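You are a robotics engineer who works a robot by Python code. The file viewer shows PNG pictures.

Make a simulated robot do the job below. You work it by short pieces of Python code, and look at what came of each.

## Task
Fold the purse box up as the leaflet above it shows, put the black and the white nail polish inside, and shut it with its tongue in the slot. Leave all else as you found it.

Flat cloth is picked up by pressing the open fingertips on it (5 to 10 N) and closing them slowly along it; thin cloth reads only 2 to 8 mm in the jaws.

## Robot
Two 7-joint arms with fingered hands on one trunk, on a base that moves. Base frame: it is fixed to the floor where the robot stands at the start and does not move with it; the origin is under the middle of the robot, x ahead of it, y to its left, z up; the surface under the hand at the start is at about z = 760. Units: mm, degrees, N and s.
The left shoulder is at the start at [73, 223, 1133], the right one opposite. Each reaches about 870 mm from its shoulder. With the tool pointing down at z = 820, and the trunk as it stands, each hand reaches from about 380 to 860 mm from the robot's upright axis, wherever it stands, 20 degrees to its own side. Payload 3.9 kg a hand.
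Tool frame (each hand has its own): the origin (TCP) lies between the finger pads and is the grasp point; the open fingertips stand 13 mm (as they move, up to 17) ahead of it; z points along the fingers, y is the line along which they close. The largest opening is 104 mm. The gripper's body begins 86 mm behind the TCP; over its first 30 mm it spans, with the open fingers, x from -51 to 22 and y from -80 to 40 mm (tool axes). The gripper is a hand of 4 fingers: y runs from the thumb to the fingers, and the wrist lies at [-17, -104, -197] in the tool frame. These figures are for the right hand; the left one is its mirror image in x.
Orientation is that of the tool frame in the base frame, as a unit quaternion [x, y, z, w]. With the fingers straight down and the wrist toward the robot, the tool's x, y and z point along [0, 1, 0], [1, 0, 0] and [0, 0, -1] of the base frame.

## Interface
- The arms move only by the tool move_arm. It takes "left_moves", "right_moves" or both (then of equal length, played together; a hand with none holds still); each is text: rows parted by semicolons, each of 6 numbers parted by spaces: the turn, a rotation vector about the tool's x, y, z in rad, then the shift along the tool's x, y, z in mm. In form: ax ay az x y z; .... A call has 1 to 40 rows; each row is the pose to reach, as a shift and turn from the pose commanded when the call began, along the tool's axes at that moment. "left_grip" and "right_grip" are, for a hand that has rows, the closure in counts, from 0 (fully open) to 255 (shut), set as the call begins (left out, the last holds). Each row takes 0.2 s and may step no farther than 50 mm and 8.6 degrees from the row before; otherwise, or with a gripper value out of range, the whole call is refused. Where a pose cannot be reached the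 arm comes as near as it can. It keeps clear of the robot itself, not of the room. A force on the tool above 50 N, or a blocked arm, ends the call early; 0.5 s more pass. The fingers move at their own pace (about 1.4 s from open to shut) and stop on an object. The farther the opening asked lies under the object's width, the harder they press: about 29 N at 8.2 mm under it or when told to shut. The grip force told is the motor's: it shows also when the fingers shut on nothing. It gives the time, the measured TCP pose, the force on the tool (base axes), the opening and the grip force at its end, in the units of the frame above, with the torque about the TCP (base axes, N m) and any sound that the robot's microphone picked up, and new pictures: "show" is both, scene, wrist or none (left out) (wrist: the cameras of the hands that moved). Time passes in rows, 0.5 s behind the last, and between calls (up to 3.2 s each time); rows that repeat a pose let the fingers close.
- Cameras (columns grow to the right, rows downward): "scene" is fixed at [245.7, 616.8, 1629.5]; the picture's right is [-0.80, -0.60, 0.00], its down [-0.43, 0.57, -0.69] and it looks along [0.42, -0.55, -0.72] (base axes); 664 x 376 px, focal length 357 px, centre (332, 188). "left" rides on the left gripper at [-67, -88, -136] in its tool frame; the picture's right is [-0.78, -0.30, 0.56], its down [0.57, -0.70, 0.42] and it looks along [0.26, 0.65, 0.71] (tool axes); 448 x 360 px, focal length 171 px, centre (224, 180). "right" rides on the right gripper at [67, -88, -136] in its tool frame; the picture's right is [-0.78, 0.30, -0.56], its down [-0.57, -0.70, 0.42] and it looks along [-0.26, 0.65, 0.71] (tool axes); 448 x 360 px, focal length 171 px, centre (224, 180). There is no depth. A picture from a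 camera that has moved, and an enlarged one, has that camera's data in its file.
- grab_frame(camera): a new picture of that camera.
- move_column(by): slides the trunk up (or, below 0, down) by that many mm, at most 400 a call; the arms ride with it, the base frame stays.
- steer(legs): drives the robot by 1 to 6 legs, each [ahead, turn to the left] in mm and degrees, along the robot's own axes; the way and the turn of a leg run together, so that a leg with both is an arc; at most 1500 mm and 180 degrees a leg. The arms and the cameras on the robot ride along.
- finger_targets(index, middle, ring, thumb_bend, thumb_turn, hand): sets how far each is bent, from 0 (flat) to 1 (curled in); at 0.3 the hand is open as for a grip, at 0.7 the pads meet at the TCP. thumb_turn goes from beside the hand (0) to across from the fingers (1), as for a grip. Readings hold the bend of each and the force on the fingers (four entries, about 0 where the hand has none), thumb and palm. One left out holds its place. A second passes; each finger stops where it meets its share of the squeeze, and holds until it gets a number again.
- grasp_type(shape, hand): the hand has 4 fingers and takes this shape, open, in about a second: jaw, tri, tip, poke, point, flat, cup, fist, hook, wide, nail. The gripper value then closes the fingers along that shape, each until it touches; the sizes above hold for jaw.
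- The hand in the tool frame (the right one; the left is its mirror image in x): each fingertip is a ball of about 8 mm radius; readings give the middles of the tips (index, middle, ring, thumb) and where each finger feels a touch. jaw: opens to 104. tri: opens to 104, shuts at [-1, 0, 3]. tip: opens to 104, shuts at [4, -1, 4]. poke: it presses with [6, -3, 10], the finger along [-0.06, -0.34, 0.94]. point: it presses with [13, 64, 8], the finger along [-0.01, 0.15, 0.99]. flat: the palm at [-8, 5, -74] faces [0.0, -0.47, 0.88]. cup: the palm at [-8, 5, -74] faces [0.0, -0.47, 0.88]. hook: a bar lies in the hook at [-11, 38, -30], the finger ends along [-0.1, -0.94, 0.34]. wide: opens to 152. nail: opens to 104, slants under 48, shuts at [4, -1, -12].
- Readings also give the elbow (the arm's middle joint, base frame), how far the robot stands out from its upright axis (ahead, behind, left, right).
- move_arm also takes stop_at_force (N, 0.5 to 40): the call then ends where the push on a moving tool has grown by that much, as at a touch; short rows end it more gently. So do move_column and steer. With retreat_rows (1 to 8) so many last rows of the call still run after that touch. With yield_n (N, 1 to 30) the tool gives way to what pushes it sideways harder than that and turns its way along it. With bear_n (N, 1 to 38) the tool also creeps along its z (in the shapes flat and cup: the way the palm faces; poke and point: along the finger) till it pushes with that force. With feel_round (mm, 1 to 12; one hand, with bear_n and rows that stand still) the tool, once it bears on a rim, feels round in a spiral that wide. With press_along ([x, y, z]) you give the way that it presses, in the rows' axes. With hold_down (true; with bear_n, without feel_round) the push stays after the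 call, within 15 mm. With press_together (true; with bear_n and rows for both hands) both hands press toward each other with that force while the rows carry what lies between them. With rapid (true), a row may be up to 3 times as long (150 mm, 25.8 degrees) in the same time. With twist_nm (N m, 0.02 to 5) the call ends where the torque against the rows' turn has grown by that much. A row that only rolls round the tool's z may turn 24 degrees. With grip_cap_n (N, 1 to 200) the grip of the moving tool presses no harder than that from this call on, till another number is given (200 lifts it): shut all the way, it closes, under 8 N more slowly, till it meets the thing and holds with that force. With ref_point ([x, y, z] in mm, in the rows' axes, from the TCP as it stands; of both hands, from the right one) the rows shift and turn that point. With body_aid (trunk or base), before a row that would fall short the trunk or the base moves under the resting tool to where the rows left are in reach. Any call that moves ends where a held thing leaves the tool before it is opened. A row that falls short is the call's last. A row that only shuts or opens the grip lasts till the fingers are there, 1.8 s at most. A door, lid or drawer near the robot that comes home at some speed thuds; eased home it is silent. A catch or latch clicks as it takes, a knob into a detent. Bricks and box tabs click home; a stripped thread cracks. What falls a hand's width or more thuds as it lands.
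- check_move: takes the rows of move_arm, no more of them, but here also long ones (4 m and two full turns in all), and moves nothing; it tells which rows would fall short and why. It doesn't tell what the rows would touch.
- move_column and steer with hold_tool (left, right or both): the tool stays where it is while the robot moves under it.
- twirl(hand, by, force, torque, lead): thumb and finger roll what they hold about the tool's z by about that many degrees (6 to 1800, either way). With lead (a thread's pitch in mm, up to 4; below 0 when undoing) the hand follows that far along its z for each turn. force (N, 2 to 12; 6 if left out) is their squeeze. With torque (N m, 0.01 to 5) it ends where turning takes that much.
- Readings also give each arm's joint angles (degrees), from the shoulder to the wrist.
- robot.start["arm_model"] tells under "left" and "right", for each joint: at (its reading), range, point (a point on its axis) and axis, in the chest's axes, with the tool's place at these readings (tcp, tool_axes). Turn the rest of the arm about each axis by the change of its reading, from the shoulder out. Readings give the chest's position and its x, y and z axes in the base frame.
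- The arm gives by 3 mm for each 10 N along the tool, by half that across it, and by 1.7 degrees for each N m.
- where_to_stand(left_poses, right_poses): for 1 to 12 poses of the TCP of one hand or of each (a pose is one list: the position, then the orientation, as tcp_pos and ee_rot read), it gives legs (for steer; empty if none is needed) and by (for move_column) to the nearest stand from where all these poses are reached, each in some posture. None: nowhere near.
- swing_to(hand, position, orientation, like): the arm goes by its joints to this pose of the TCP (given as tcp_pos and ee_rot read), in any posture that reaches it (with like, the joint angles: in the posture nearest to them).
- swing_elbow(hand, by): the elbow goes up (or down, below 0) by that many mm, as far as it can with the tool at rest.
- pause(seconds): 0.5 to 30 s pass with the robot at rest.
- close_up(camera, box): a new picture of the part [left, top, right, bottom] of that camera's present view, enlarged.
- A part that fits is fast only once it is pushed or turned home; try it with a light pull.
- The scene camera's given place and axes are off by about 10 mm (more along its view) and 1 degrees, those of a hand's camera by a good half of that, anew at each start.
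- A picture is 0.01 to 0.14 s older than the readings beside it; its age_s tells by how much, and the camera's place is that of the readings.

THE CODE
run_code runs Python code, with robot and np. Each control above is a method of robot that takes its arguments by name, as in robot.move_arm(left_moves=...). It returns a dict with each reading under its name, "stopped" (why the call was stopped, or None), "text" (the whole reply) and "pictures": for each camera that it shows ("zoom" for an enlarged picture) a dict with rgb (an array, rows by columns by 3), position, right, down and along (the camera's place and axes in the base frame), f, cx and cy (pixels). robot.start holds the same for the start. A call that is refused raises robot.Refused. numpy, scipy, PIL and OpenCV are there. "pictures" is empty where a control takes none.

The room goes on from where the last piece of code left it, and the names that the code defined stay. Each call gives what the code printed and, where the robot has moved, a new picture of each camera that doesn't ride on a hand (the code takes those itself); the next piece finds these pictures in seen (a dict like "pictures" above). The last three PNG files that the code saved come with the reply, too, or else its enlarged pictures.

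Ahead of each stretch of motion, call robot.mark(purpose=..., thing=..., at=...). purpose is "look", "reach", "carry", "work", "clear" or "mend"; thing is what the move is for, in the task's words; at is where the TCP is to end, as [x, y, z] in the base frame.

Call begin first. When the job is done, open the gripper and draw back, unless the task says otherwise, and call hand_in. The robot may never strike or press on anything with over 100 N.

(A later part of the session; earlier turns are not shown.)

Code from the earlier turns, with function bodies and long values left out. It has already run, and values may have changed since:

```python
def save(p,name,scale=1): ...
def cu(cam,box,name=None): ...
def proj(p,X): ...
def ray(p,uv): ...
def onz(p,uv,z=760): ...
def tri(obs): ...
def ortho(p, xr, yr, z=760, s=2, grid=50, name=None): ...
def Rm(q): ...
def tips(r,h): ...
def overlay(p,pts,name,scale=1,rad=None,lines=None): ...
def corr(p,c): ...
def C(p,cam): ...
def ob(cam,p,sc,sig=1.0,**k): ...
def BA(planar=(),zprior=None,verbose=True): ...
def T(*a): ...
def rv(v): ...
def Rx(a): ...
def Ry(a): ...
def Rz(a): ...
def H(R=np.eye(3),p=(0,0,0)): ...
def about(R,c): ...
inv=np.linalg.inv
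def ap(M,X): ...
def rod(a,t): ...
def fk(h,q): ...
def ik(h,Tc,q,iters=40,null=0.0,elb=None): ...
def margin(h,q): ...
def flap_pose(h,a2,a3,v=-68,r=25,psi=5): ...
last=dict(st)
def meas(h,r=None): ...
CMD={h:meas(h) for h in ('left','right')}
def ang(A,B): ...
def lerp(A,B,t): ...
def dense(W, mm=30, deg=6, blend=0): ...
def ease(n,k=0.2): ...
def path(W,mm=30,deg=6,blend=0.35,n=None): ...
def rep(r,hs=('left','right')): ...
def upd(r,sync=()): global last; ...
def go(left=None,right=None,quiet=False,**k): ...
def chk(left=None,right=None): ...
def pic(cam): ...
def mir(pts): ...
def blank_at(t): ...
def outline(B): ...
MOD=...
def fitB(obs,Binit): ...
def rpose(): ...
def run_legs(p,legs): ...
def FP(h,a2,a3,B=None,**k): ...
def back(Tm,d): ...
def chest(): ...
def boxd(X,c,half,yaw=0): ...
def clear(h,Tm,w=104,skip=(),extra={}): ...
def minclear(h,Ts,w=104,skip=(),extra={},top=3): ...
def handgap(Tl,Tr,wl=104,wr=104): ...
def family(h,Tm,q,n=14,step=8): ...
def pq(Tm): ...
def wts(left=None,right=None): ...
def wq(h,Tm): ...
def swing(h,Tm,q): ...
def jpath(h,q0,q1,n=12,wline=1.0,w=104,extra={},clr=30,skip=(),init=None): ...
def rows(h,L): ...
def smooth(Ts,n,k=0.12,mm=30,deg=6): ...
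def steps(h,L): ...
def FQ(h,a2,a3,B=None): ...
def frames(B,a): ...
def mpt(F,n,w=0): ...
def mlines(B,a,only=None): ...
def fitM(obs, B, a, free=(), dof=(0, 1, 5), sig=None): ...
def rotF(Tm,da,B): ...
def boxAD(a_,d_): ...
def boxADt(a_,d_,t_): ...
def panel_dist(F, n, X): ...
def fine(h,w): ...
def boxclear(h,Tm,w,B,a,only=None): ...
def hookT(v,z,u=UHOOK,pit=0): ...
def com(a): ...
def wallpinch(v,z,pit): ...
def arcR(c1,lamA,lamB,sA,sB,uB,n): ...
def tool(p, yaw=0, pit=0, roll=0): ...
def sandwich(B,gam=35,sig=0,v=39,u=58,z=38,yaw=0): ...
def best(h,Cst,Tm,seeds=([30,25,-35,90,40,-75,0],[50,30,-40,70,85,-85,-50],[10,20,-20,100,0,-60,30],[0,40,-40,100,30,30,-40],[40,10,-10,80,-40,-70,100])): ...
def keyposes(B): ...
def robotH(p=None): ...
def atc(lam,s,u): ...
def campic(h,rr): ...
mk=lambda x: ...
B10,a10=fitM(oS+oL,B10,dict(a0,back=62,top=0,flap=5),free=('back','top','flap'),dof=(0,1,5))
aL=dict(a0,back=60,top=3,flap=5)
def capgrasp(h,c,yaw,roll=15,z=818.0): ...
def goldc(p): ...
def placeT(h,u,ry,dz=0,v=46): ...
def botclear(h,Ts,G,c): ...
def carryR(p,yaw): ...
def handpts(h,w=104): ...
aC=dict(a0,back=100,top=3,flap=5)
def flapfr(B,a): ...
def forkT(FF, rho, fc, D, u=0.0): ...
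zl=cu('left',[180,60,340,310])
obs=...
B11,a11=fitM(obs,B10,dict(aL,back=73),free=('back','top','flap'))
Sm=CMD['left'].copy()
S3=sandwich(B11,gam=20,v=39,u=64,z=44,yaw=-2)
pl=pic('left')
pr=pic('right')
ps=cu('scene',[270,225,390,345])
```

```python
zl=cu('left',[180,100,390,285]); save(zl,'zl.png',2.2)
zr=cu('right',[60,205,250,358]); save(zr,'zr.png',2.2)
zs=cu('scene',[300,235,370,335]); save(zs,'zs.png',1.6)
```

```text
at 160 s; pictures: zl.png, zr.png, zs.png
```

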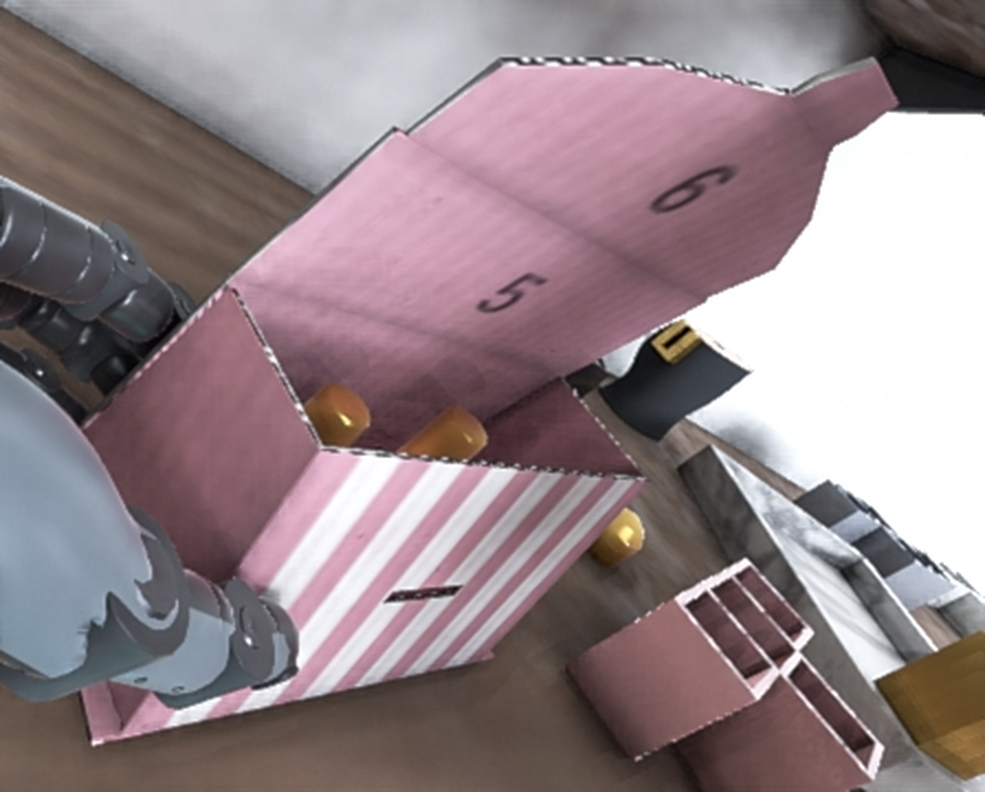

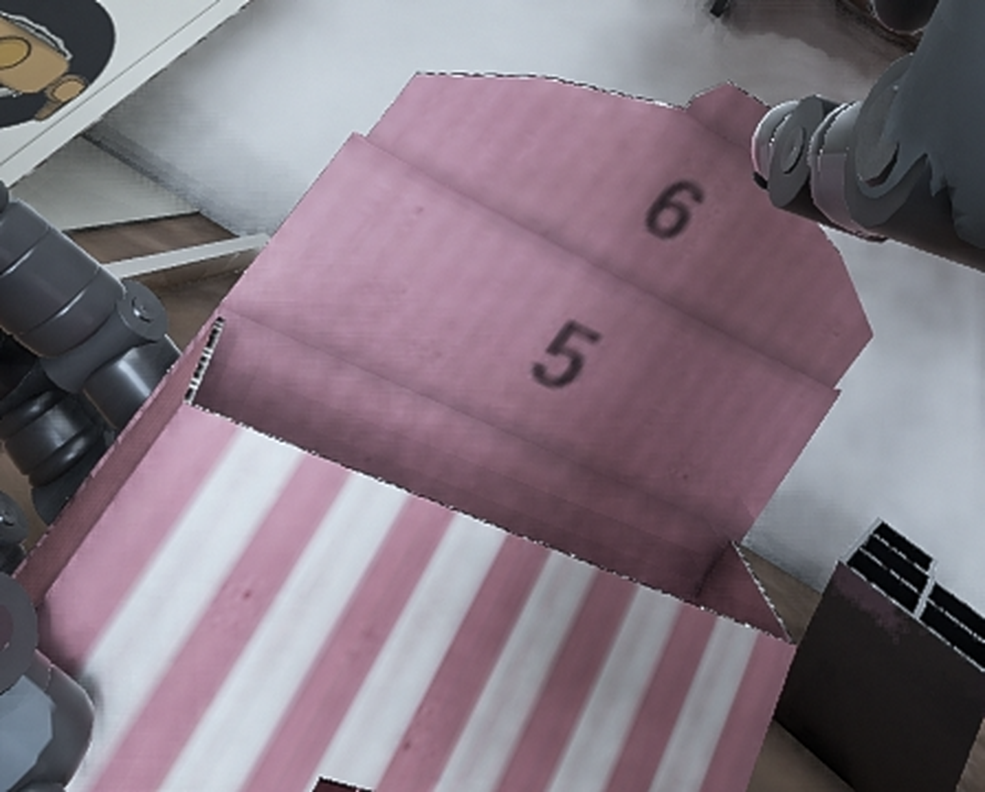

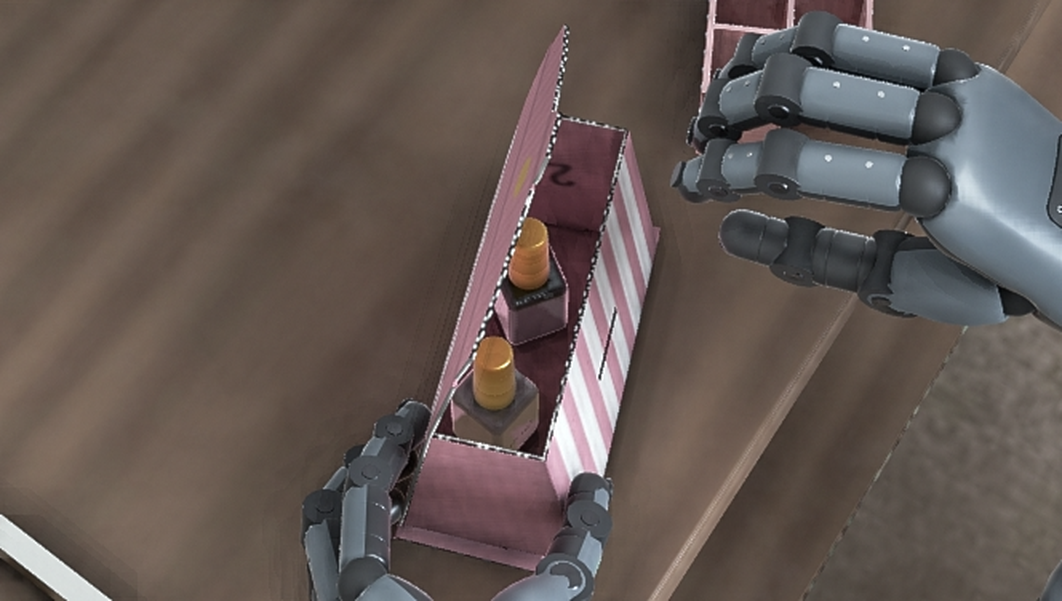

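```python
obs=[(C(zs,'scene'),1.6,dict(fLot=(432,434),fRot=(559,117),cLt=(546,458),cRt=(626,130),bFR=(660,228),bBL=(396,537),p6R=(566,26))),
     (C(zl,'left'),2.2,dict(fLot=(232,289),fRot=(564,378),cLt=(321,448),cRt=(641,479),bFL=(93,742),bFR=(494,654),tgL=(877,62),tgR=(897,103),p6L=(504,64),p5L=(396,129),p6R=(775,268),p6R2=(814,216),tgLb=(791,94),s3_b=(392,594),s3_a=(385,602),s3_d=(463,586),s3_c=(455,595))),
     (C(zr,'right'),2.2,dict(fLot=(219,319),cLt=(189,401),fRot=(732,541),cRt=(793,643),p5L=(353,133),p6L=(416,73),p6R=(873,336),p5R=(840,391),tgL=(727,84),tgLb=(686,107),s3_b=(320,779)))]
B12,a12=fitM(obs,B11,dict(aC),free=('back','top','flap','tongue'))
for o in obs: fitM([o],B12,a12,free=('back',))
B12b,a12b=fitM(obs,B11,dict(aC),free=('back','top','flap','tongue','front'),dof=(0,1,2,3,4,5))
print(np.round(ap(inv(B12),tips(last,'left')),1)); print(np.round(ap(inv(B12)@meas('left'),last['left_touch']),1))
print(np.round(ap(inv(B12),tips(last,'right')),1))
```

```text
pose [472.7 259.8 761. ] rpy [ 0.   0.  23.1] {'L': 90.0, 'R': 90.0, 'front': 100.0, 'back': 101.7, 'top': 0.0, 'flap': 5.2, 'tongue': 3.4} res [ -0.9  -0.9 -13.4  -3.7  -1.9   0.3   0.7  -0.2  -0.6  -0.1  -2.5  -1.5  -1.2  -1.2   1.6   2.    0.4   2.9   0.4   1.8   3.7   3.7   0.1   0.6   0.3   3.7
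  -1.6   1.   -1.2   1.3  -0.6   0.7  -0.1   1.5  -0.1   2.   -0.7   1.8  -0.9   0.6   0.    0.9  -0.8   1.9   0.3   1.6  -0.2   2.2   1.    1.2  -1.    1.
  -0.1   0.5  -0.2   0.7  -0.7   0.9  -0.7   0.8  -1.4  -1.1  -1.1   0.2  -2.   -0.4  -2.6   0.2  -0.5  -0.8]
pose [469.4 259.4 761. ] rpy [ 0.   0.  22.3] {'L': 90.0, 'R': 90.0, 'front': 100.0, 'back': 100.7, 'top': 0.0, 'flap': 5.2, 'tongue': 3.4} res [ 1.3 -0.2 -9.3 -2.7  0.1  1.5  4.6  1.3  3.4  1.7 -0.4 -1.1  0.3 -0.9]
pose [474.6 260.  761. ] rpy [ 0.   0.  23.8] {'L': 90.0, 'R': 90.0, 'front': 100.0, 'back': 102.1, 'top': 0.0, 'flap': 5.2, 'tongue': 3.4} res [ 1.2  1.4 -1.4  1.   0.3  1.1  2.   1.5  0.4 -0.4 -1.   1.  -2.1  1.3 -1.9  1.4 -0.7  1.  -0.2  1.7 -1.5  1.1 -1.9  1.3 -1.4  0.7 -0.5 -0.6 -1.3  0.4 -0.5
 -0.2 -1.   0.3]
pose [473.1 259.2 761. ] rpy [ 0.   0.  23.2] {'L': 90.0, 'R': 90.0, 'front': 100.0, 'back': 101.9, 'top': 0.0, 'flap': 5.2, 'tongue': 3.4} res [ 1.5  1.4 -0.4  1.2  0.2  0.5  0.2  0.7 -0.3  1.3 -0.3  1.3 -0.9 -0.6 -0.6  0.7 -1.4  0.1 -2.   0.8  0.1 -0.7]
pose [472.4 260.6 761.8] rpy [ 0.3 -0.2 23.3] {'L': 90.0, 'R': 90.0, 'front': 99.8, 'back': 101.8, 'top': 0.0, 'flap': 4.7, 'tongue': 3.5} res [ -0.5  -0.8 -13.3  -3.5  -1.4   0.3   0.8   0.   -1.    0.4  -2.7  -1.   -1.   -1.3   2.2   1.3   0.8   2.6   1.1   1.6   4.1   3.6  -0.1   0.4  -0.1   3.4
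  -0.3   0.4  -0.    0.7   0.5  -0.1   0.9   0.8   0.5   1.7   0.1   1.4   0.3  -0.1   0.3   0.7  -0.6   1.7   0.5   1.4  -0.    1.9   1.3  -0.3  -0.8  -0.2
  -0.1  -0.3  -0.2   0.1  -0.3  -0.3  -0.1  -0.3  -1.2  -1.6  -0.9  -0.2  -1.4  -1.3  -2.   -0.6  -0.5  -1.8]
[[71.5 59.7 51.6]
 [76.2 67.9 31.3]
 [78.4 78.8 12. ]
 [-2.3 67.8 43.3]]
[[65.6 59.7 50.5]
 [69.2 68.3 31.1]
 [72.5 77.9 11.8]
 [ 3.4 67.2 41.3]]
[[-28.6  27.9 220. ]
 [-29.3   7.4 220.4]
 [-34.1 -12.7 223.2]
 [-46.1  20.1 181.9]]
at 160 s; pictures: none, as the robot has not moved
```

```python
del obs[0][2]['fRot']; obs[1][2].pop('cRt',None)
B12,a12=fitM(obs,B11,dict(aC),free=('back','top','flap','tongue'))
B12=B12@H(p=(-0.8,0,0))
FF=flapfr(B12,a12)
print(np.round(inv(B12)@FF,2))
K1=forkT(FF,54,(9,-7.4),27); K2=forkT(FF,74,(11.6,1.1),27); K3=forkT(FF,88,(8.8,9.4),27); K4=forkT(FF,88,(1,9.4),27)
for n,K in zip('1234',[K1,K2,K3,K4]):
    print(n,np.round(K[:3,3],1),np.round(ap(inv(B12),[K[:3,3]]),1),'env',minclear('right',[K],12),'gap',handgap(meas('left'),K,70,12),boxclear('right',K,12,B12,a12,only=['front','L','R','top','flap','tongue']))
W=[CMD['right'],back(K1,30),K1]
Pa=path(W,mm=25,deg=6)
print(len(Pa))
for Tq in Pa: print(np.round(ap(inv(B12),[Tq[:3,3]]),1),boxclear('right',Tq,38,B12,a12,only=['flap','tongue']))
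print(chk(None,Pa+path([K1,K2,K3,K4],mm=6,deg=5)))
```

```text
pose [473.4 259.6 761. ] rpy [ 0.   0.  23.5] {'L': 90.0, 'R': 90.0, 'front': 100.0, 'back': 101.9, 'top': -0.0, 'flap': 4.9, 'tongue': 2.7} res [-0.9 -0.9 -1.9 -0.  -0.3 -0.7 -1.6 -0.7 -2.5 -1.4 -1.7 -1.4  1.6  2.  -0.3  2.2  0.6  1.8  0.5  0.5 -0.1  2.6 -1.6  1.2 -1.4  1.3 -0.3  1.1  0.2  2.  -0.6
  1.8 -1.   1.8 -0.9  0.8  0.   0.5 -0.8  1.5  0.2  1.  -0.3  1.5  1.   1.2 -0.7  1.1 -0.4 -0.1 -0.4  0.1 -0.7  1.1 -0.6  1.1 -1.6 -1.1 -1.3  0.2 -1.8 -0.3
 -2.4  0.5 -0.1 -1. ]
[[ -0.3   0.   -1.   35.5]
 [  0.    1.   -0.    0. ]
 [  1.    0.   -0.3 178.7]
 [  0.    0.    0.    1. ]]
1 [501.6 273.5 938.9] [[ 32.2   1.5 177.9]] env [('table', 126), ('pink', 132), ('pinkT', 147)] gap 99.7112534721673 {'front': 68.6, 'L': 96.9, 'R': 100.5, 'top': 26.7, 'flap': 1.1, 'tongue': -3.7}
2 [497.5 271.7 937. ] [[ 27.8   1.5 176. ]] env [('table', 59), ('pink', 100), ('pinkT', 117)] gap 78.40166370866515 {'front': 55.7, 'L': 85.5, 'R': 91.9, 'top': 24.7, 'flap': 1.2, 'tongue': -8.5}
3 [494.1 270.2 931.5] [[ 24.    1.5 170.5]] env [('table', 12), ('pink', 82), ('pinkT', 104)] gap 48.9142373034656 {'front': 40.0, 'L': 72.7, 'R': 78.1, 'top': 21.4, 'flap': 3.0, 'tongue': 0.0}
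4 [496.2 271.1 924. ] [[ 26.3   1.5 163. ]] env [('table', 8), ('pink', 79), ('pinkT', 103)] gap 46.281506960274754 {'front': 32.5, 'L': 69.2, 'R': 75.1, 'top': 14.4, 'flap': 0.6, 'tongue': 0.4}
4
[[-26.1  14.3 198.8]] {'flap': 56.6, 'tongue': 46.8}
[[ -4.6   5.4 190.9]] {'flap': 36.7, 'tongue': 25.6}
[[ 18.2   1.5 182.8]] {'flap': 20.0, 'tongue': 8.2}
[[ 32.2   1.5 177.9]] {'flap': 8.7, 'tongue': 7.9}
every row is in reach
right fingertips at the last pose, as now bent (base frame): [[490.0, 279.0, 945.0], [498.0, 261.0, 945.0], [502.0, 241.0, 945.0], [503.0, 275.0, 904.0]]
{'stopped': None, 'text': 'every row is in reach\nright fingertips at the last pose, as now bent (base frame): [[490.0, 279.0, 945.0], [498.0, 261.0, 945.0], [502.0, 241.0, 945.0], [503.0, 275.0, 904.0]]', 'every row is in reach': '', 'right fingertips at the last pose, as now bent (base frame)': [[490.0, 279.0, 945.0], [498.0, 261.0, 945.0], [502.0, 241.0, 945.0], [503.0, 275.0, 904.0]], 'pictures': {}}
at 160 s; pictures: scene
```

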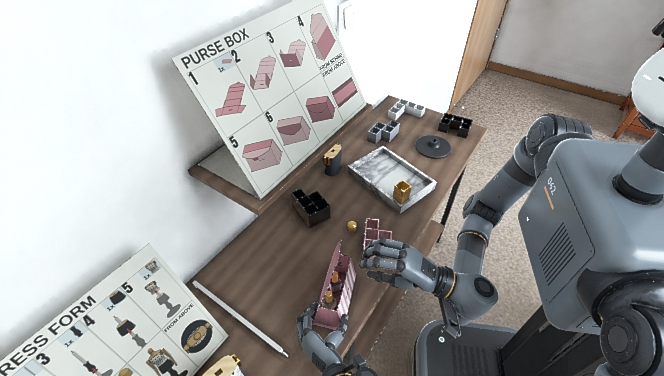

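```python
aLean=dict(a12,top=-5,flap=2.5); aHalf=dict(a12,top=-2.5,flap=3.7)
K2=forkT(flapfr(B12,aHalf),74,(11.6,1.1),27); K3=forkT(flapfr(B12,aLean),89,(8.8,8.6),27); K4=forkT(flapfr(B12,aLean),90,(1,8.6),27)
for n,K in zip('234',[K2,K3,K4]):
    print(n,np.round(ap(inv(B12),[K[:3,3]]),1),'wrist',np.round(ap(K,[(-17,-104,-197)]),0),'env',minclear('right',[K],12),'gap',round(handgap(meas('left'),K,70,12)))
robot.mark(purpose='reach',thing='purse box tongue',at=[float(x) for x in K1[:3,3]])
Pa=path([CMD['right'],back(K1,30),K1],mm=20,deg=6)
r=go(left=[CMD['left']]*len(Pa),right=Pa,right_grip=165,left_grip=255,grip_cap_n=28)
print(np.round(ap(inv(FF),tips(last,'right')),1))
zl=cu('left',[270,70,420,190]); save(zl,'zl.png',2)
zr=cu('right',[120,130,300,275]); save(zr,'zr.png',2)
zs=cu('scene',[305,235,375,305]); save(zs,'zs.png',1.5)
```

```text
2 [[ 32.6   1.5 177.7]] wrist [[324. 178. 845.]] env [('table', 69), ('pink', 105), ('pinkT', 119)] gap 83
3 [[ 34.2   1.5 174.2]] wrist [[345. 187. 804.]] env [('table', 27), ('pink', 87), ('pinkT', 106)] gap 55
4 [[ 35.7   1.5 166.5]] wrist [[349. 189. 793.]] env [('table', 18), ('pink', 82), ('pinkT', 105)] gap 49
t 161.3 stopped: None {}
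  left pos [476.6 337.6 804.9] dcmd [-0.2  2.5 -0.1] dang 0.3 F [0.8, -0.4, -0.2] T [0.03, 0.09, 0.04] w 52.7 gf 28.3 ff [14.0, 8.3, 3.2, 0.1, 25.5, 0.1] q [9, 43, -23, 103, 104, -37, 13]
  right pos [501.6 274.3 938.6] dcmd [-0.   0.8 -0.3] dang 0.1 F [-0.6, -0.5, -0.4] T [-0.04, 0.01, 0.0] w 35.5 gf 0.0 ff [0.0, 0.1, 0.0, 0.1, 0.0, 0.0] q [17, 18, -61, 100, -85, -73, 94]
  | left joints allow a turn about the tool's z of: [100.0, -170.0] | right joints allow a turn about the tool's z of: [50.0, -290.0]
[[ 18.5  11.3 -15.4]
 [ 18.2  -8.4 -15.8]
 [ 20.7 -30.5 -13.9]
 [-24.    2.3  16.5]]
at 161 s; pictures: scene, zl.png, zr.png, zs.png
```

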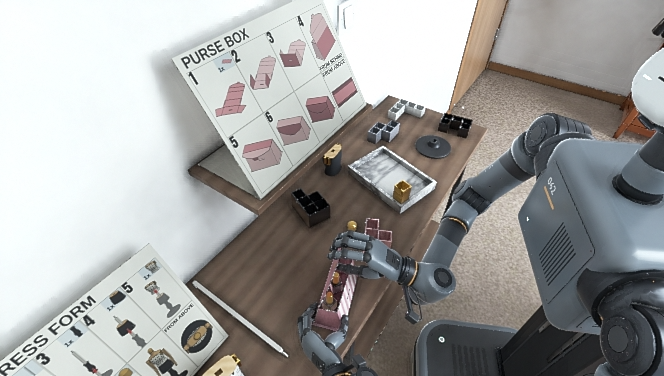

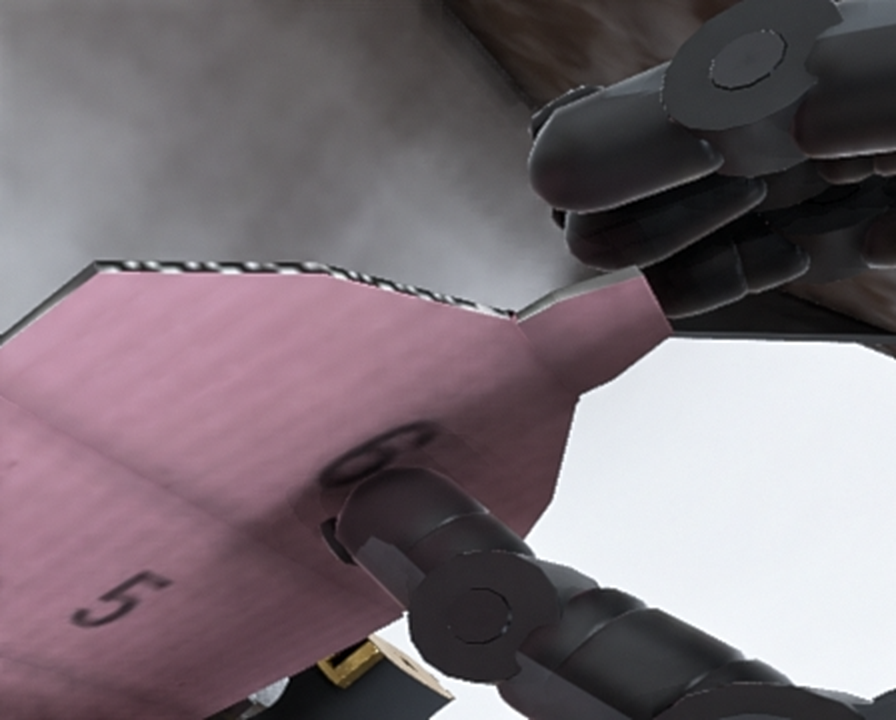

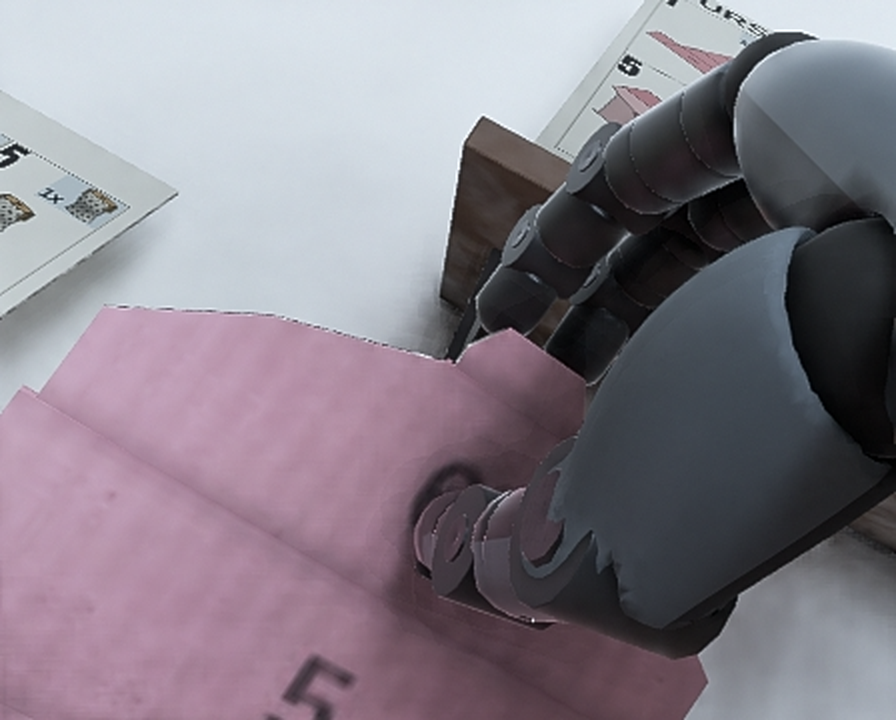

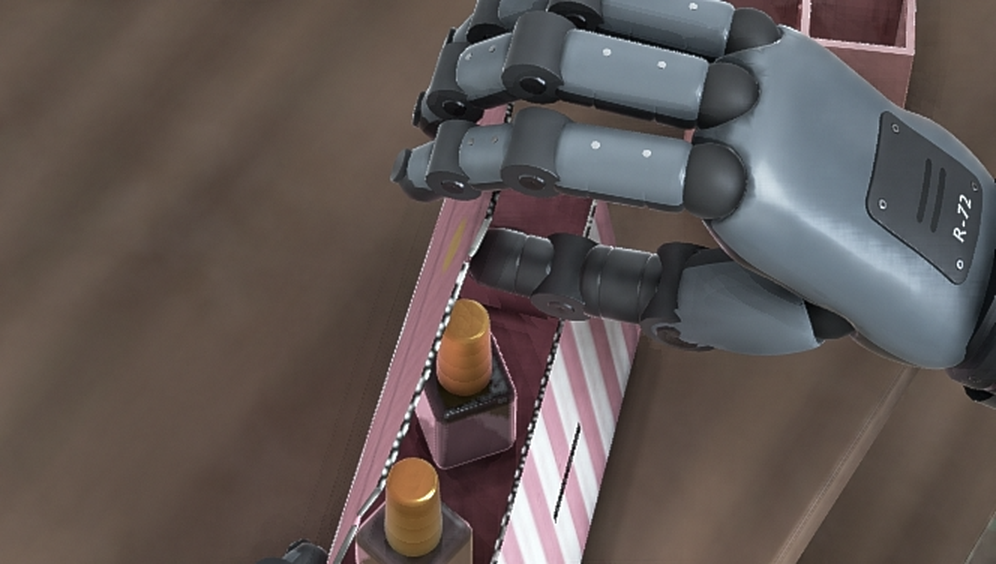

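```python
zl2=cu('left',[180,100,390,285]); save(zl2,'zl2.png',2.2)
obs=[(C(zl,'left'),2,dict(tgL=(640,272),tgR=(672,334),tgLb=(517,318),tgRb=(579,398),p6L=(99,270),p6L2=(327,274),p6R2=(552,497))),
     (C(zr,'right'),2,dict(p5L=(23,387),p6L=(105,307),p6R=(708,681),tgL=(511,328),tgR=(584,379),tgLb=(454,363)))]
B13,a13=fitM(obs,B12,a12,free=('top','flap'),dof=(1,2))
for o in obs: fitM([o],B12,a12,free=('top',),dof=(1,2))
print(np.round(ap(inv(flapfr(B13,a13)),tips(last,'right')),1))
X=[T((C(zl,'left'),2,obs[0][2][n]),(C(zr,'right'),2,obs[1][2][n])) for n in ['tgL','tgR','tgLb','p6L']]
print(X)
try: print(np.round(ap(inv(FF),[x[0] if isinstance(x,tuple) else x for x in X]),1))
except Exception as e: print(e)
overlay(C(zl,'left'),tips(last,'right'),'zl.png',2,rad=7,lines=mlines(B12,a12))
overlay(C(zr,'right'),tips(last,'right'),'zr.png',2,rad=7,lines=mlines(B12,a12))
```

```text
pose [471.8 261.4 762.7] rpy [ 0.   0.  23.5] {'L': 90.0, 'R': 90.0, 'front': 100.0, 'back': 101.9, 'top': 3.9, 'flap': 0.2, 'tongue': 2.7} res [-0.1  0.5 -0.5  0.1  0.6  0.2 -0.2 -0.3  1.9  1.5  1.   0.3 -0.4  0.   0.1  0.3  0.7 -0.1 -1.8 -1.8 -0.9 -0.1 -0.2  0.6 -0.3 -0.3]
pose [470.5 264.3 762.8] rpy [ 0.   0.  23.5] {'L': 90.0, 'R': 90.0, 'front': 100.0, 'back': 101.9, 'top': 2.4, 'flap': 4.9, 'tongue': 2.7} res [ 0.3  0.6  0.1  0.4  0.4 -0.  -0.3 -0.3  0.1  0.1  0.1 -0.6 -0.8 -0.3]
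pose [471.5 261.9 762.9] rpy [ 0.   0.  23.5] {'L': 90.0, 'R': 90.0, 'front': 100.0, 'back': 101.9, 'top': 4.1, 'flap': 4.9, 'tongue': 2.7} res [-0.3 -0.2 -0.  -0.3 -1.3 -1.2  0.1  0.4  1.2  1.4  0.1  0. ]
[[ 17.    9.  -17.3]
 [ 16.7 -10.7 -17.8]
 [ 19.1 -32.8 -15.8]
 [-26.    0.   14. ]]
[(array([495.4, 281.8, 952.9]), [0.0, 0.0]), (array([502.1, 263.4, 952.6]), [0.1, 0.1]), (array([496.8, 288.7, 940.9]), [0.1, 0.1]), (array([480.9, 348. , 915.1]), [0.1, 0.1])]
[[ 14.2  11.6   1.6]
 [ 14.3  -7.9   2.9]
 [  1.6  17.3   1.3]
 [-25.8  78.    0. ]]
at 161 s; pictures: zl2.png, zl.png, zr.png
```

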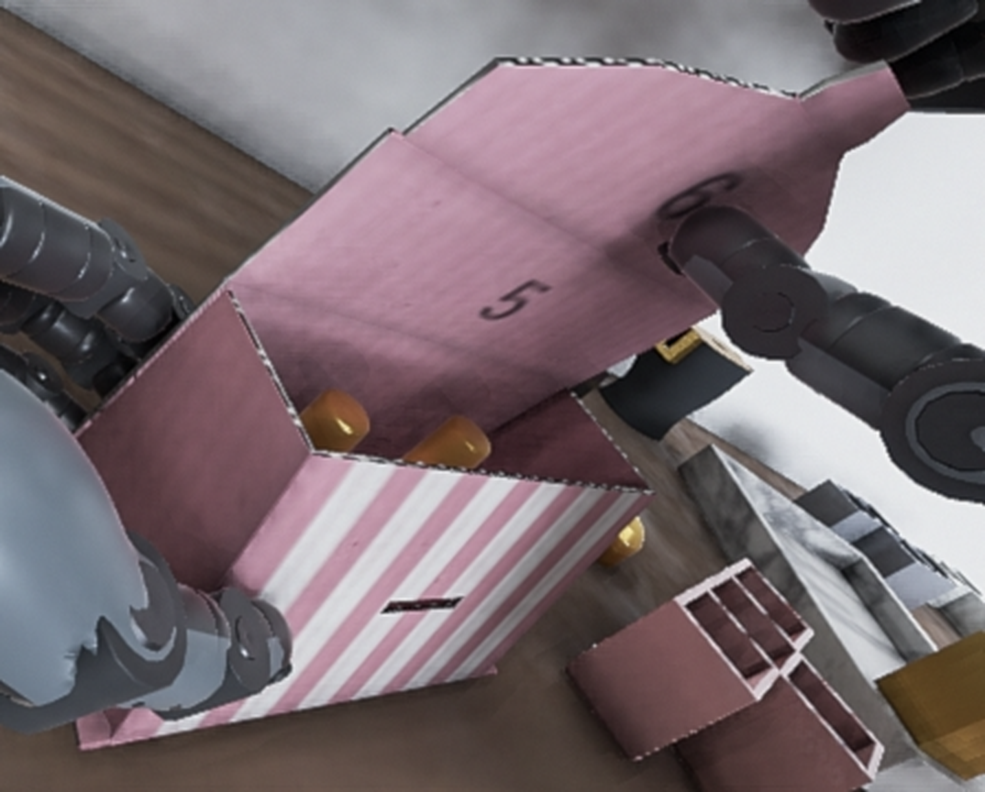

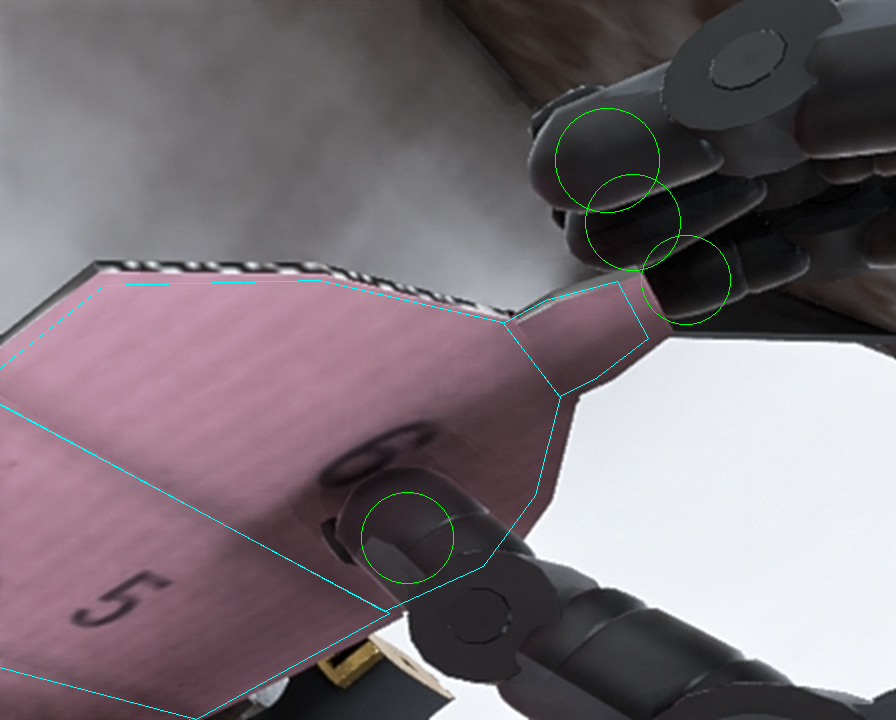

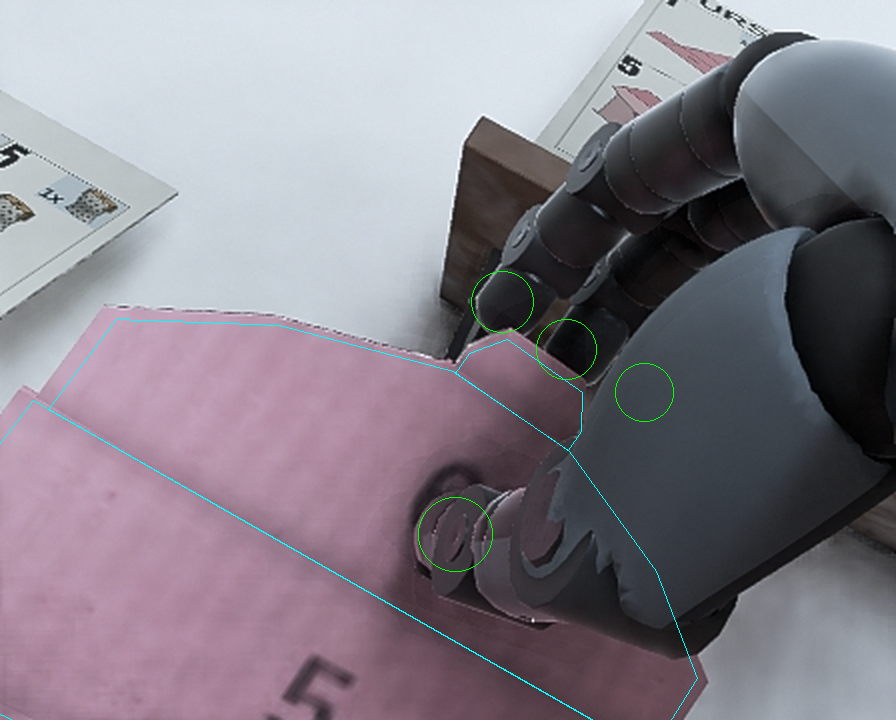

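```python
Mr=meas('right')
for n,(a_,b_) in dict(idxDIP=((748,60),(521,237)),thDIP=((480,613),(455,537))).items():
    X=T((C(zl,'left'),2,a_),(C(zr,'right'),2,b_)); print(n,np.round(ap(inv(Mr),[X[0]]),1),X[1])
print(last['right_fingertips'],last['right_bend'])
for w in (35,12):
    p,r_=handpts('right',w); print(w,np.round(p[:5],1),r_[:5],np.round(p[15:20],1))
# silhouettes of the finger ends, cut with the finger's own plane (tool x = const)
def onplane(p,sc,uv,M,x):
    d=p['along']+p['right']*(uv[0]/sc-p['cx'])/p['f']+p['down']*(uv[1]/sc-p['cy'])/p['f']
    o=ap(inv(M),[p['position']])[0]; d=M[:3,:3].T@d; return o+d*(x-o[0])/d[0]
cl=C(zl,'left')
print('index',[tuple(np.round(onplane(cl,2,uv,Mr,9.8)[1:],1)) for uv in [(700,175),(640,197),(580,211),(545,200),(528,165),(545,130),(600,95),(660,66)]])
print('thumb',[tuple(np.round(onplane(cl,2,uv,Mr,0.6)[1:],1)) for uv in [(520,535),(480,500),(440,473),(400,467),(360,483),(337,520),(360,565),(405,608)]])
```

```text
idxDIP [[14.9 36.3 -6.3]] [0.1, 0.1]
thDIP [[  7.2 -34.2 -12.9]] [0.4, 0.4]
[[9.0, 26.1, 4.0], [-10.7, 26.1, 4.5], [-32.8, 26.9, 1.5], [0.1, -27.1, 3.2]] [0.56, 0.56, 0.56, 0.59, 1.0]
35 [[ 14.   31.  -80. ]
 [ 12.7  32.6 -59.1]
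 [ 11.3  34.2 -38.2]
 [ 10.   29.9 -17.4]
 [  8.7  25.5   3.5]] [13. 11. 11. 10.  9.] [[  6.  -30.  -95. ]
 [  4.5 -31.9 -70.8]
 [  3.  -33.8 -46.5]
 [  1.5 -29.6 -22.2]
 [  0.  -25.5   2. ]]
12 [[ 14.   31.  -80. ]
 [ 12.4  30.4 -59.1]
 [ 10.8  29.8 -38.2]
 [  9.2  21.9 -17.4]
 [  7.6  14.    3.5]] [13. 11. 11. 10.  9.] [[  6.  -30.  -95. ]
 [  4.5 -29.  -70.8]
 [  3.  -28.  -46.5]
 [  1.5 -21.  -22.2]
 [  0.  -14.    2. ]]
index [(np.float64(24.9), np.float64(-7.0)), (np.float64(21.6), np.float64(-2.4)), (np.float64(19.0), np.float64(3.2)), (np.float64(19.9), np.float64(8.0)), (np.float64(24.3), np.float64(12.6)), (np.float64(29.1), np.float64(13.1)), (np.float64(34.0), np.float64(9.1)), (np.float64(38.0), np.float64(4.3))]
thumb [(np.float64(-21.6), np.float64(-9.7)), (np.float64(-18.7), np.float64(-2.7)), (np.float64(-16.8), np.float64(4.1)), (np.float64(-17.7), np.float64(9.6)), (np.float64(-21.8), np.float64(13.6)), (np.float64(-28.3), np.float64(13.7)), (np.float64(-33.4), np.float64(6.9)), (np.float64(-36.7), np.float64(-2.1))]
at 161 s; pictures: none, as the robot has not moved
```

```python
def fork2(FF,rho,fc,D=27.5,u=0.0):
    r_=np.radians(rho); y=np.array([np.sin(r_),0,-np.cos(r_)]); z=-np.array([np.cos(r_),0,np.sin(r_)]); R=np.array([np.cross(y,z),y,z]).T
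    return FF@H(R,(fc[0],u,fc[1]))@H(p=(1.5,-D/2,-5.8))
def lean(f): return dict(a12,top=1.5-11*f,flap=4-1.5*f)
G0=fork2(flapfr(B13,lean(0)),55,(9.5,-6.7))
G1=fork2(flapfr(B13,lean(0.35)),72.5,(12.0,1.0))
G2=fork2(flapfr(B13,lean(0.7)),84,(10.2,6.4))
G3=fork2(flapfr(B13,lean(0.9)),90,(7.0,9.1))
G4=fork2(flapfr(B13,lean(1)),95,(0,11.4))
for n,K in zip('01234',[G0,G1,G2,G3,G4]):
    print(n,np.round(ap(inv(B13),[K[:3,3]]),1),'wrist',np.round(ap(K,[(-17,-104,-197)]),0),'env',minclear('right',[K],12)[:2],'gap',round(handgap(meas('left'),K,70,12)))
print(np.round(ap(inv(B13),[CMD['right'][:3,3]]),1))
Pf=[G0,G0]+path([G0,G1,G2,G3],mm=6,deg=5.5)
print(len(Pf),chk(None,Pf+[G4])['text'][:60])
robot.mark(purpose='work',thing='purse box tongue, folded in (step 5)',at=[float(x) for x in G3[:3,3]])
r=go(left=[CMD['left']]*len(Pf),right=Pf,right_grip=226,left_grip=255,grip_cap_n=20)
print(np.round(ap(inv(flapfr(B13,lean(0.9))),tips(last,'right')),1)); print(last.get('right_touch'),last['right_fingertips'])
zl=cu('left',[270,60,420,180]); save(zl,'zl.png',2)
zr=cu('right',[120,130,300,275]); save(zr,'zr.png',2)
zs=cu('scene',[295,235,365,305]); save(zs,'zs.png',1.5)
```

```text
0 [[ 27.7   1.5 178. ]] wrist [[302. 171. 901.]] env [('table', 125), ('pink', 133)] gap 100
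1 [[ 29.9   1.5 178.1]] wrist [[318. 178. 852.]] env [('table', 79), ('pink', 111)] gap 89
2 [[ 34.2   1.5 176.1]] wrist [[333. 184. 826.]] env [('table', 49), ('pink', 98)] gap 69
3 [[ 37.    1.5 173.1]] wrist [[342. 188. 811.]] env [('table', 33), ('pink', 91)] gap 58
4 [[ 38.3   1.5 166.1]] wrist [[352. 192. 792.]] env [('table', 16), ('pink', 84)] gap 46
[[ 32.2  -0.8 176.2]]
every row is in reach
right fingertips at the last pose, as now bent (base frame): [[501.0, 287.0, 955.0], [509.0, 268.0, 955.0], [515.0, 248.0, 956.0], [512.0, 282.0, 903.0]]
8 every row is in reach
right fingertips at the last pose, as 
t 164.1 stopped: None {}
  left pos [476.7 337.2 805.1] dcmd [-0.1  2.1  0.1] dang 0.3 F [-0.7, 0.7, -0.5] T [0.05, 0.13, 0.03] w 54.1 gf 19.6 ff [10.1, 6.2, 2.0, 0.0, 18.2, 0.1] q [9, 43, -23, 102, 104, -37, 13]
  right pos [500.2 277.9 937.9] dcmd [-4.9  0.4  2.1] dang 0.6 F [-0.2, -0.1, 1.9] T [0.05, 0.0, 0.0] w 7.8 gf 0.1 ff [0.8, 0.6, 0.0, 0.0, 0.8, 0.0] q [25, 19, -65, 81, -106, -85, 116]
  | left joints allow a turn about the tool's z of: [100.0, -170.0] | right joints allow a turn about the tool's z of: [60.0, -200.0] | the right forearm leant on something, up to 15 N
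[[  8.6  11.7  15.2]
 [  8.9  -7.6  15.1]
 [  4.1 -26.4  17.7]
 [-14.8   4.4  16.4]]
[[8.5, 5.5, 3.9], [-11.3, 5.9, 2.2], None, [4.1, -15.0, 12.7]] [[7.9, 12.8, 3.8], [-11.4, 13.2, 3.8], [-30.2, 8.5, 1.0], [0.5, -10.6, 2.6]]
at 164 s; pictures: scene, zl.png, zr.png, zs.png
```

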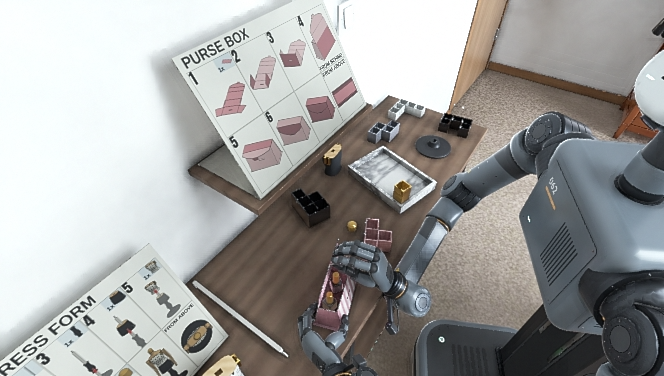

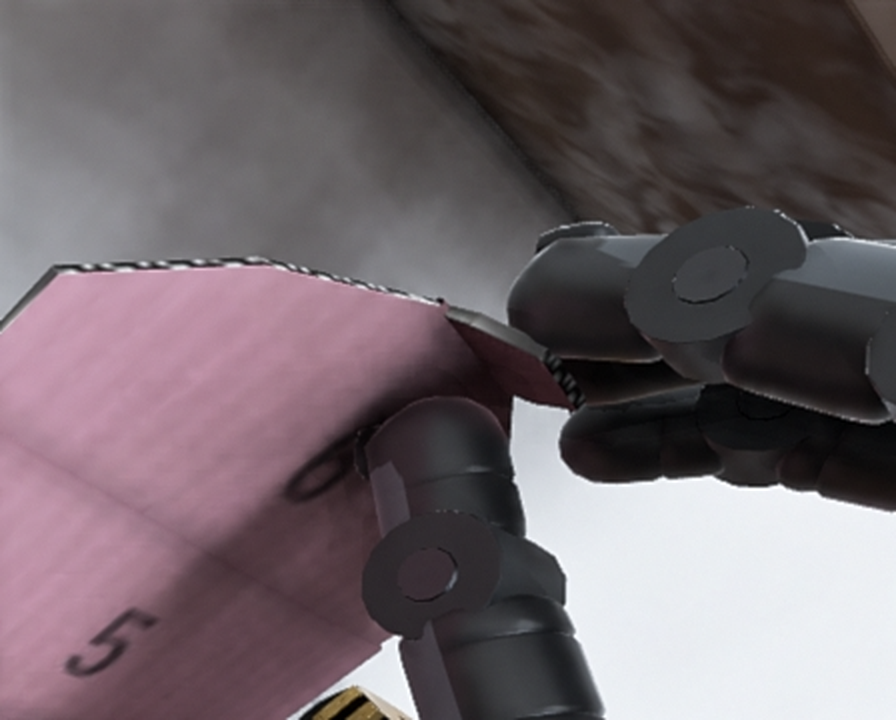

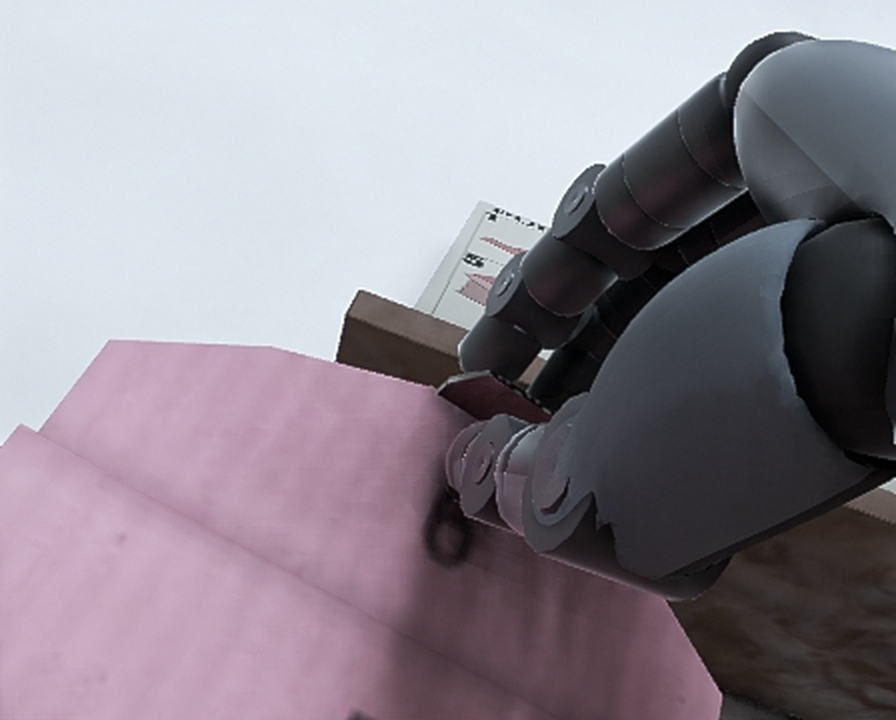

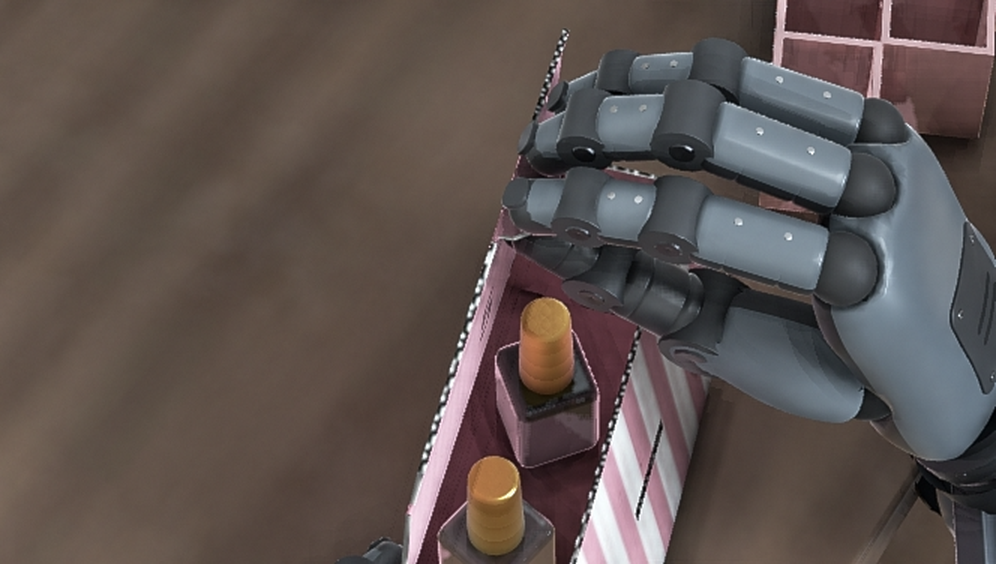

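```python
print('\n'.join(l for l in last['text'].split('\n') if not l.startswith('left_')))
zs=cu('scene',[340,150,560,370]); save(zs,'zs.png',1.6)
pr=pic('right'); save(pr,'r.png',2)
pl=pic('left'); save(pl,'l.png',2)
print(np.round(ap(meas('right'),[(-17,-104,-197),(67,-88,-136)]),0))
am=robot.start['arm_model']['right']; print(am)
```

```text
time_s: 164.1
right_tcp_pos: [500.2, 277.9, 937.9]
right_ee_rot: [0.365, 0.559, 0.625, 0.404]
right_wrist_force: [-0.2, -0.1, 1.9]
right_ft_torque: [0.05, 0.0, 0.0]
right_grip_width: 7.8
right_gripper_force: 0.1
right_shape: jaw
right_bend: [0.66, 0.66, 0.7, 0.67, 1.0]
right_finger forces: [0.8, 0.6, 0.0, 0.0, 0.8, 0.0]
right_fingertips: [[7.9, 12.8, 3.8], [-11.4, 13.2, 3.8], [-30.2, 8.5, 1.0], [0.5, -10.6, 2.6]]
right_touch: [[8.5, 5.5, 3.9], [-11.3, 5.9, 2.2], -, [4.1, -15.0, 12.7]]
right_joint angles: [25.1, 18.8, -64.9, 80.8, -105.8, -84.7, 116.1]
right_elbow: [379.8, -145.8, 882.1]
left joints allow a turn about the tool's z of: [100.0, -170.0]
right joints allow a turn about the tool's z of: [60.0, -200.0]
the right forearm leant on something, up to 15 N
trunk travel left (down, up): [-585.0, 355.0]
robot x, y, heading: [53.5, -8.9, 29.9]
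stands out: [613.0, 240.0, 489.0, 354.0]
chest position: [51.1, -8.7, 1132.0]
chest axes: [[0.8676, 0.4973, 0.0024], [-0.4973, 0.8676, -0.0002], [-0.0021, -0.001, 1.0]]
[[338. 188. 813.]
 [358. 288. 836.]]
{'at': [67.01, 60.75, -44.24, 122.59, -119.29, 94.67, -112.01], 'range': [[-66.0, 170.0], [-23.0, 147.0], [-147.0, 147.0], [2.0, 144.0], [-164.0, 164.0], [-115.0, 115.0], [-172.0, 172.0]], 'point': [[69.8, -153.5, 0.1], [88.7, -219.3, 12.0], [146.6, -283.7, 6.3], [303.2, -415.4, 1.7], [358.7, -323.2, 36.5], [370.9, -86.0, 69.3], [404.0, -86.0, 25.4]], 'axis': [[0.0, -0.9553, 0.2955], [-0.3905, -0.272, -0.8795], [0.6671, -0.742, -0.0667], [-0.1821, -0.2492, 0.9512], [0.2494, 0.924, 0.2899], [-0.7405, 0.3748, -0.5579], [0.6017, 0.0, -0.7987]], 'slides': [False, False, False, False, False, False, False], 'tcp': [475.3, -69.2, -127.2], 'tool_axes': [[0.0001, 1.0, 0.0], [1.0, -0.0001, -0.0001], [-0.0001, 0.0, -1.0]]}
at 164 s; pictures: zs.png, r.png, l.png
```

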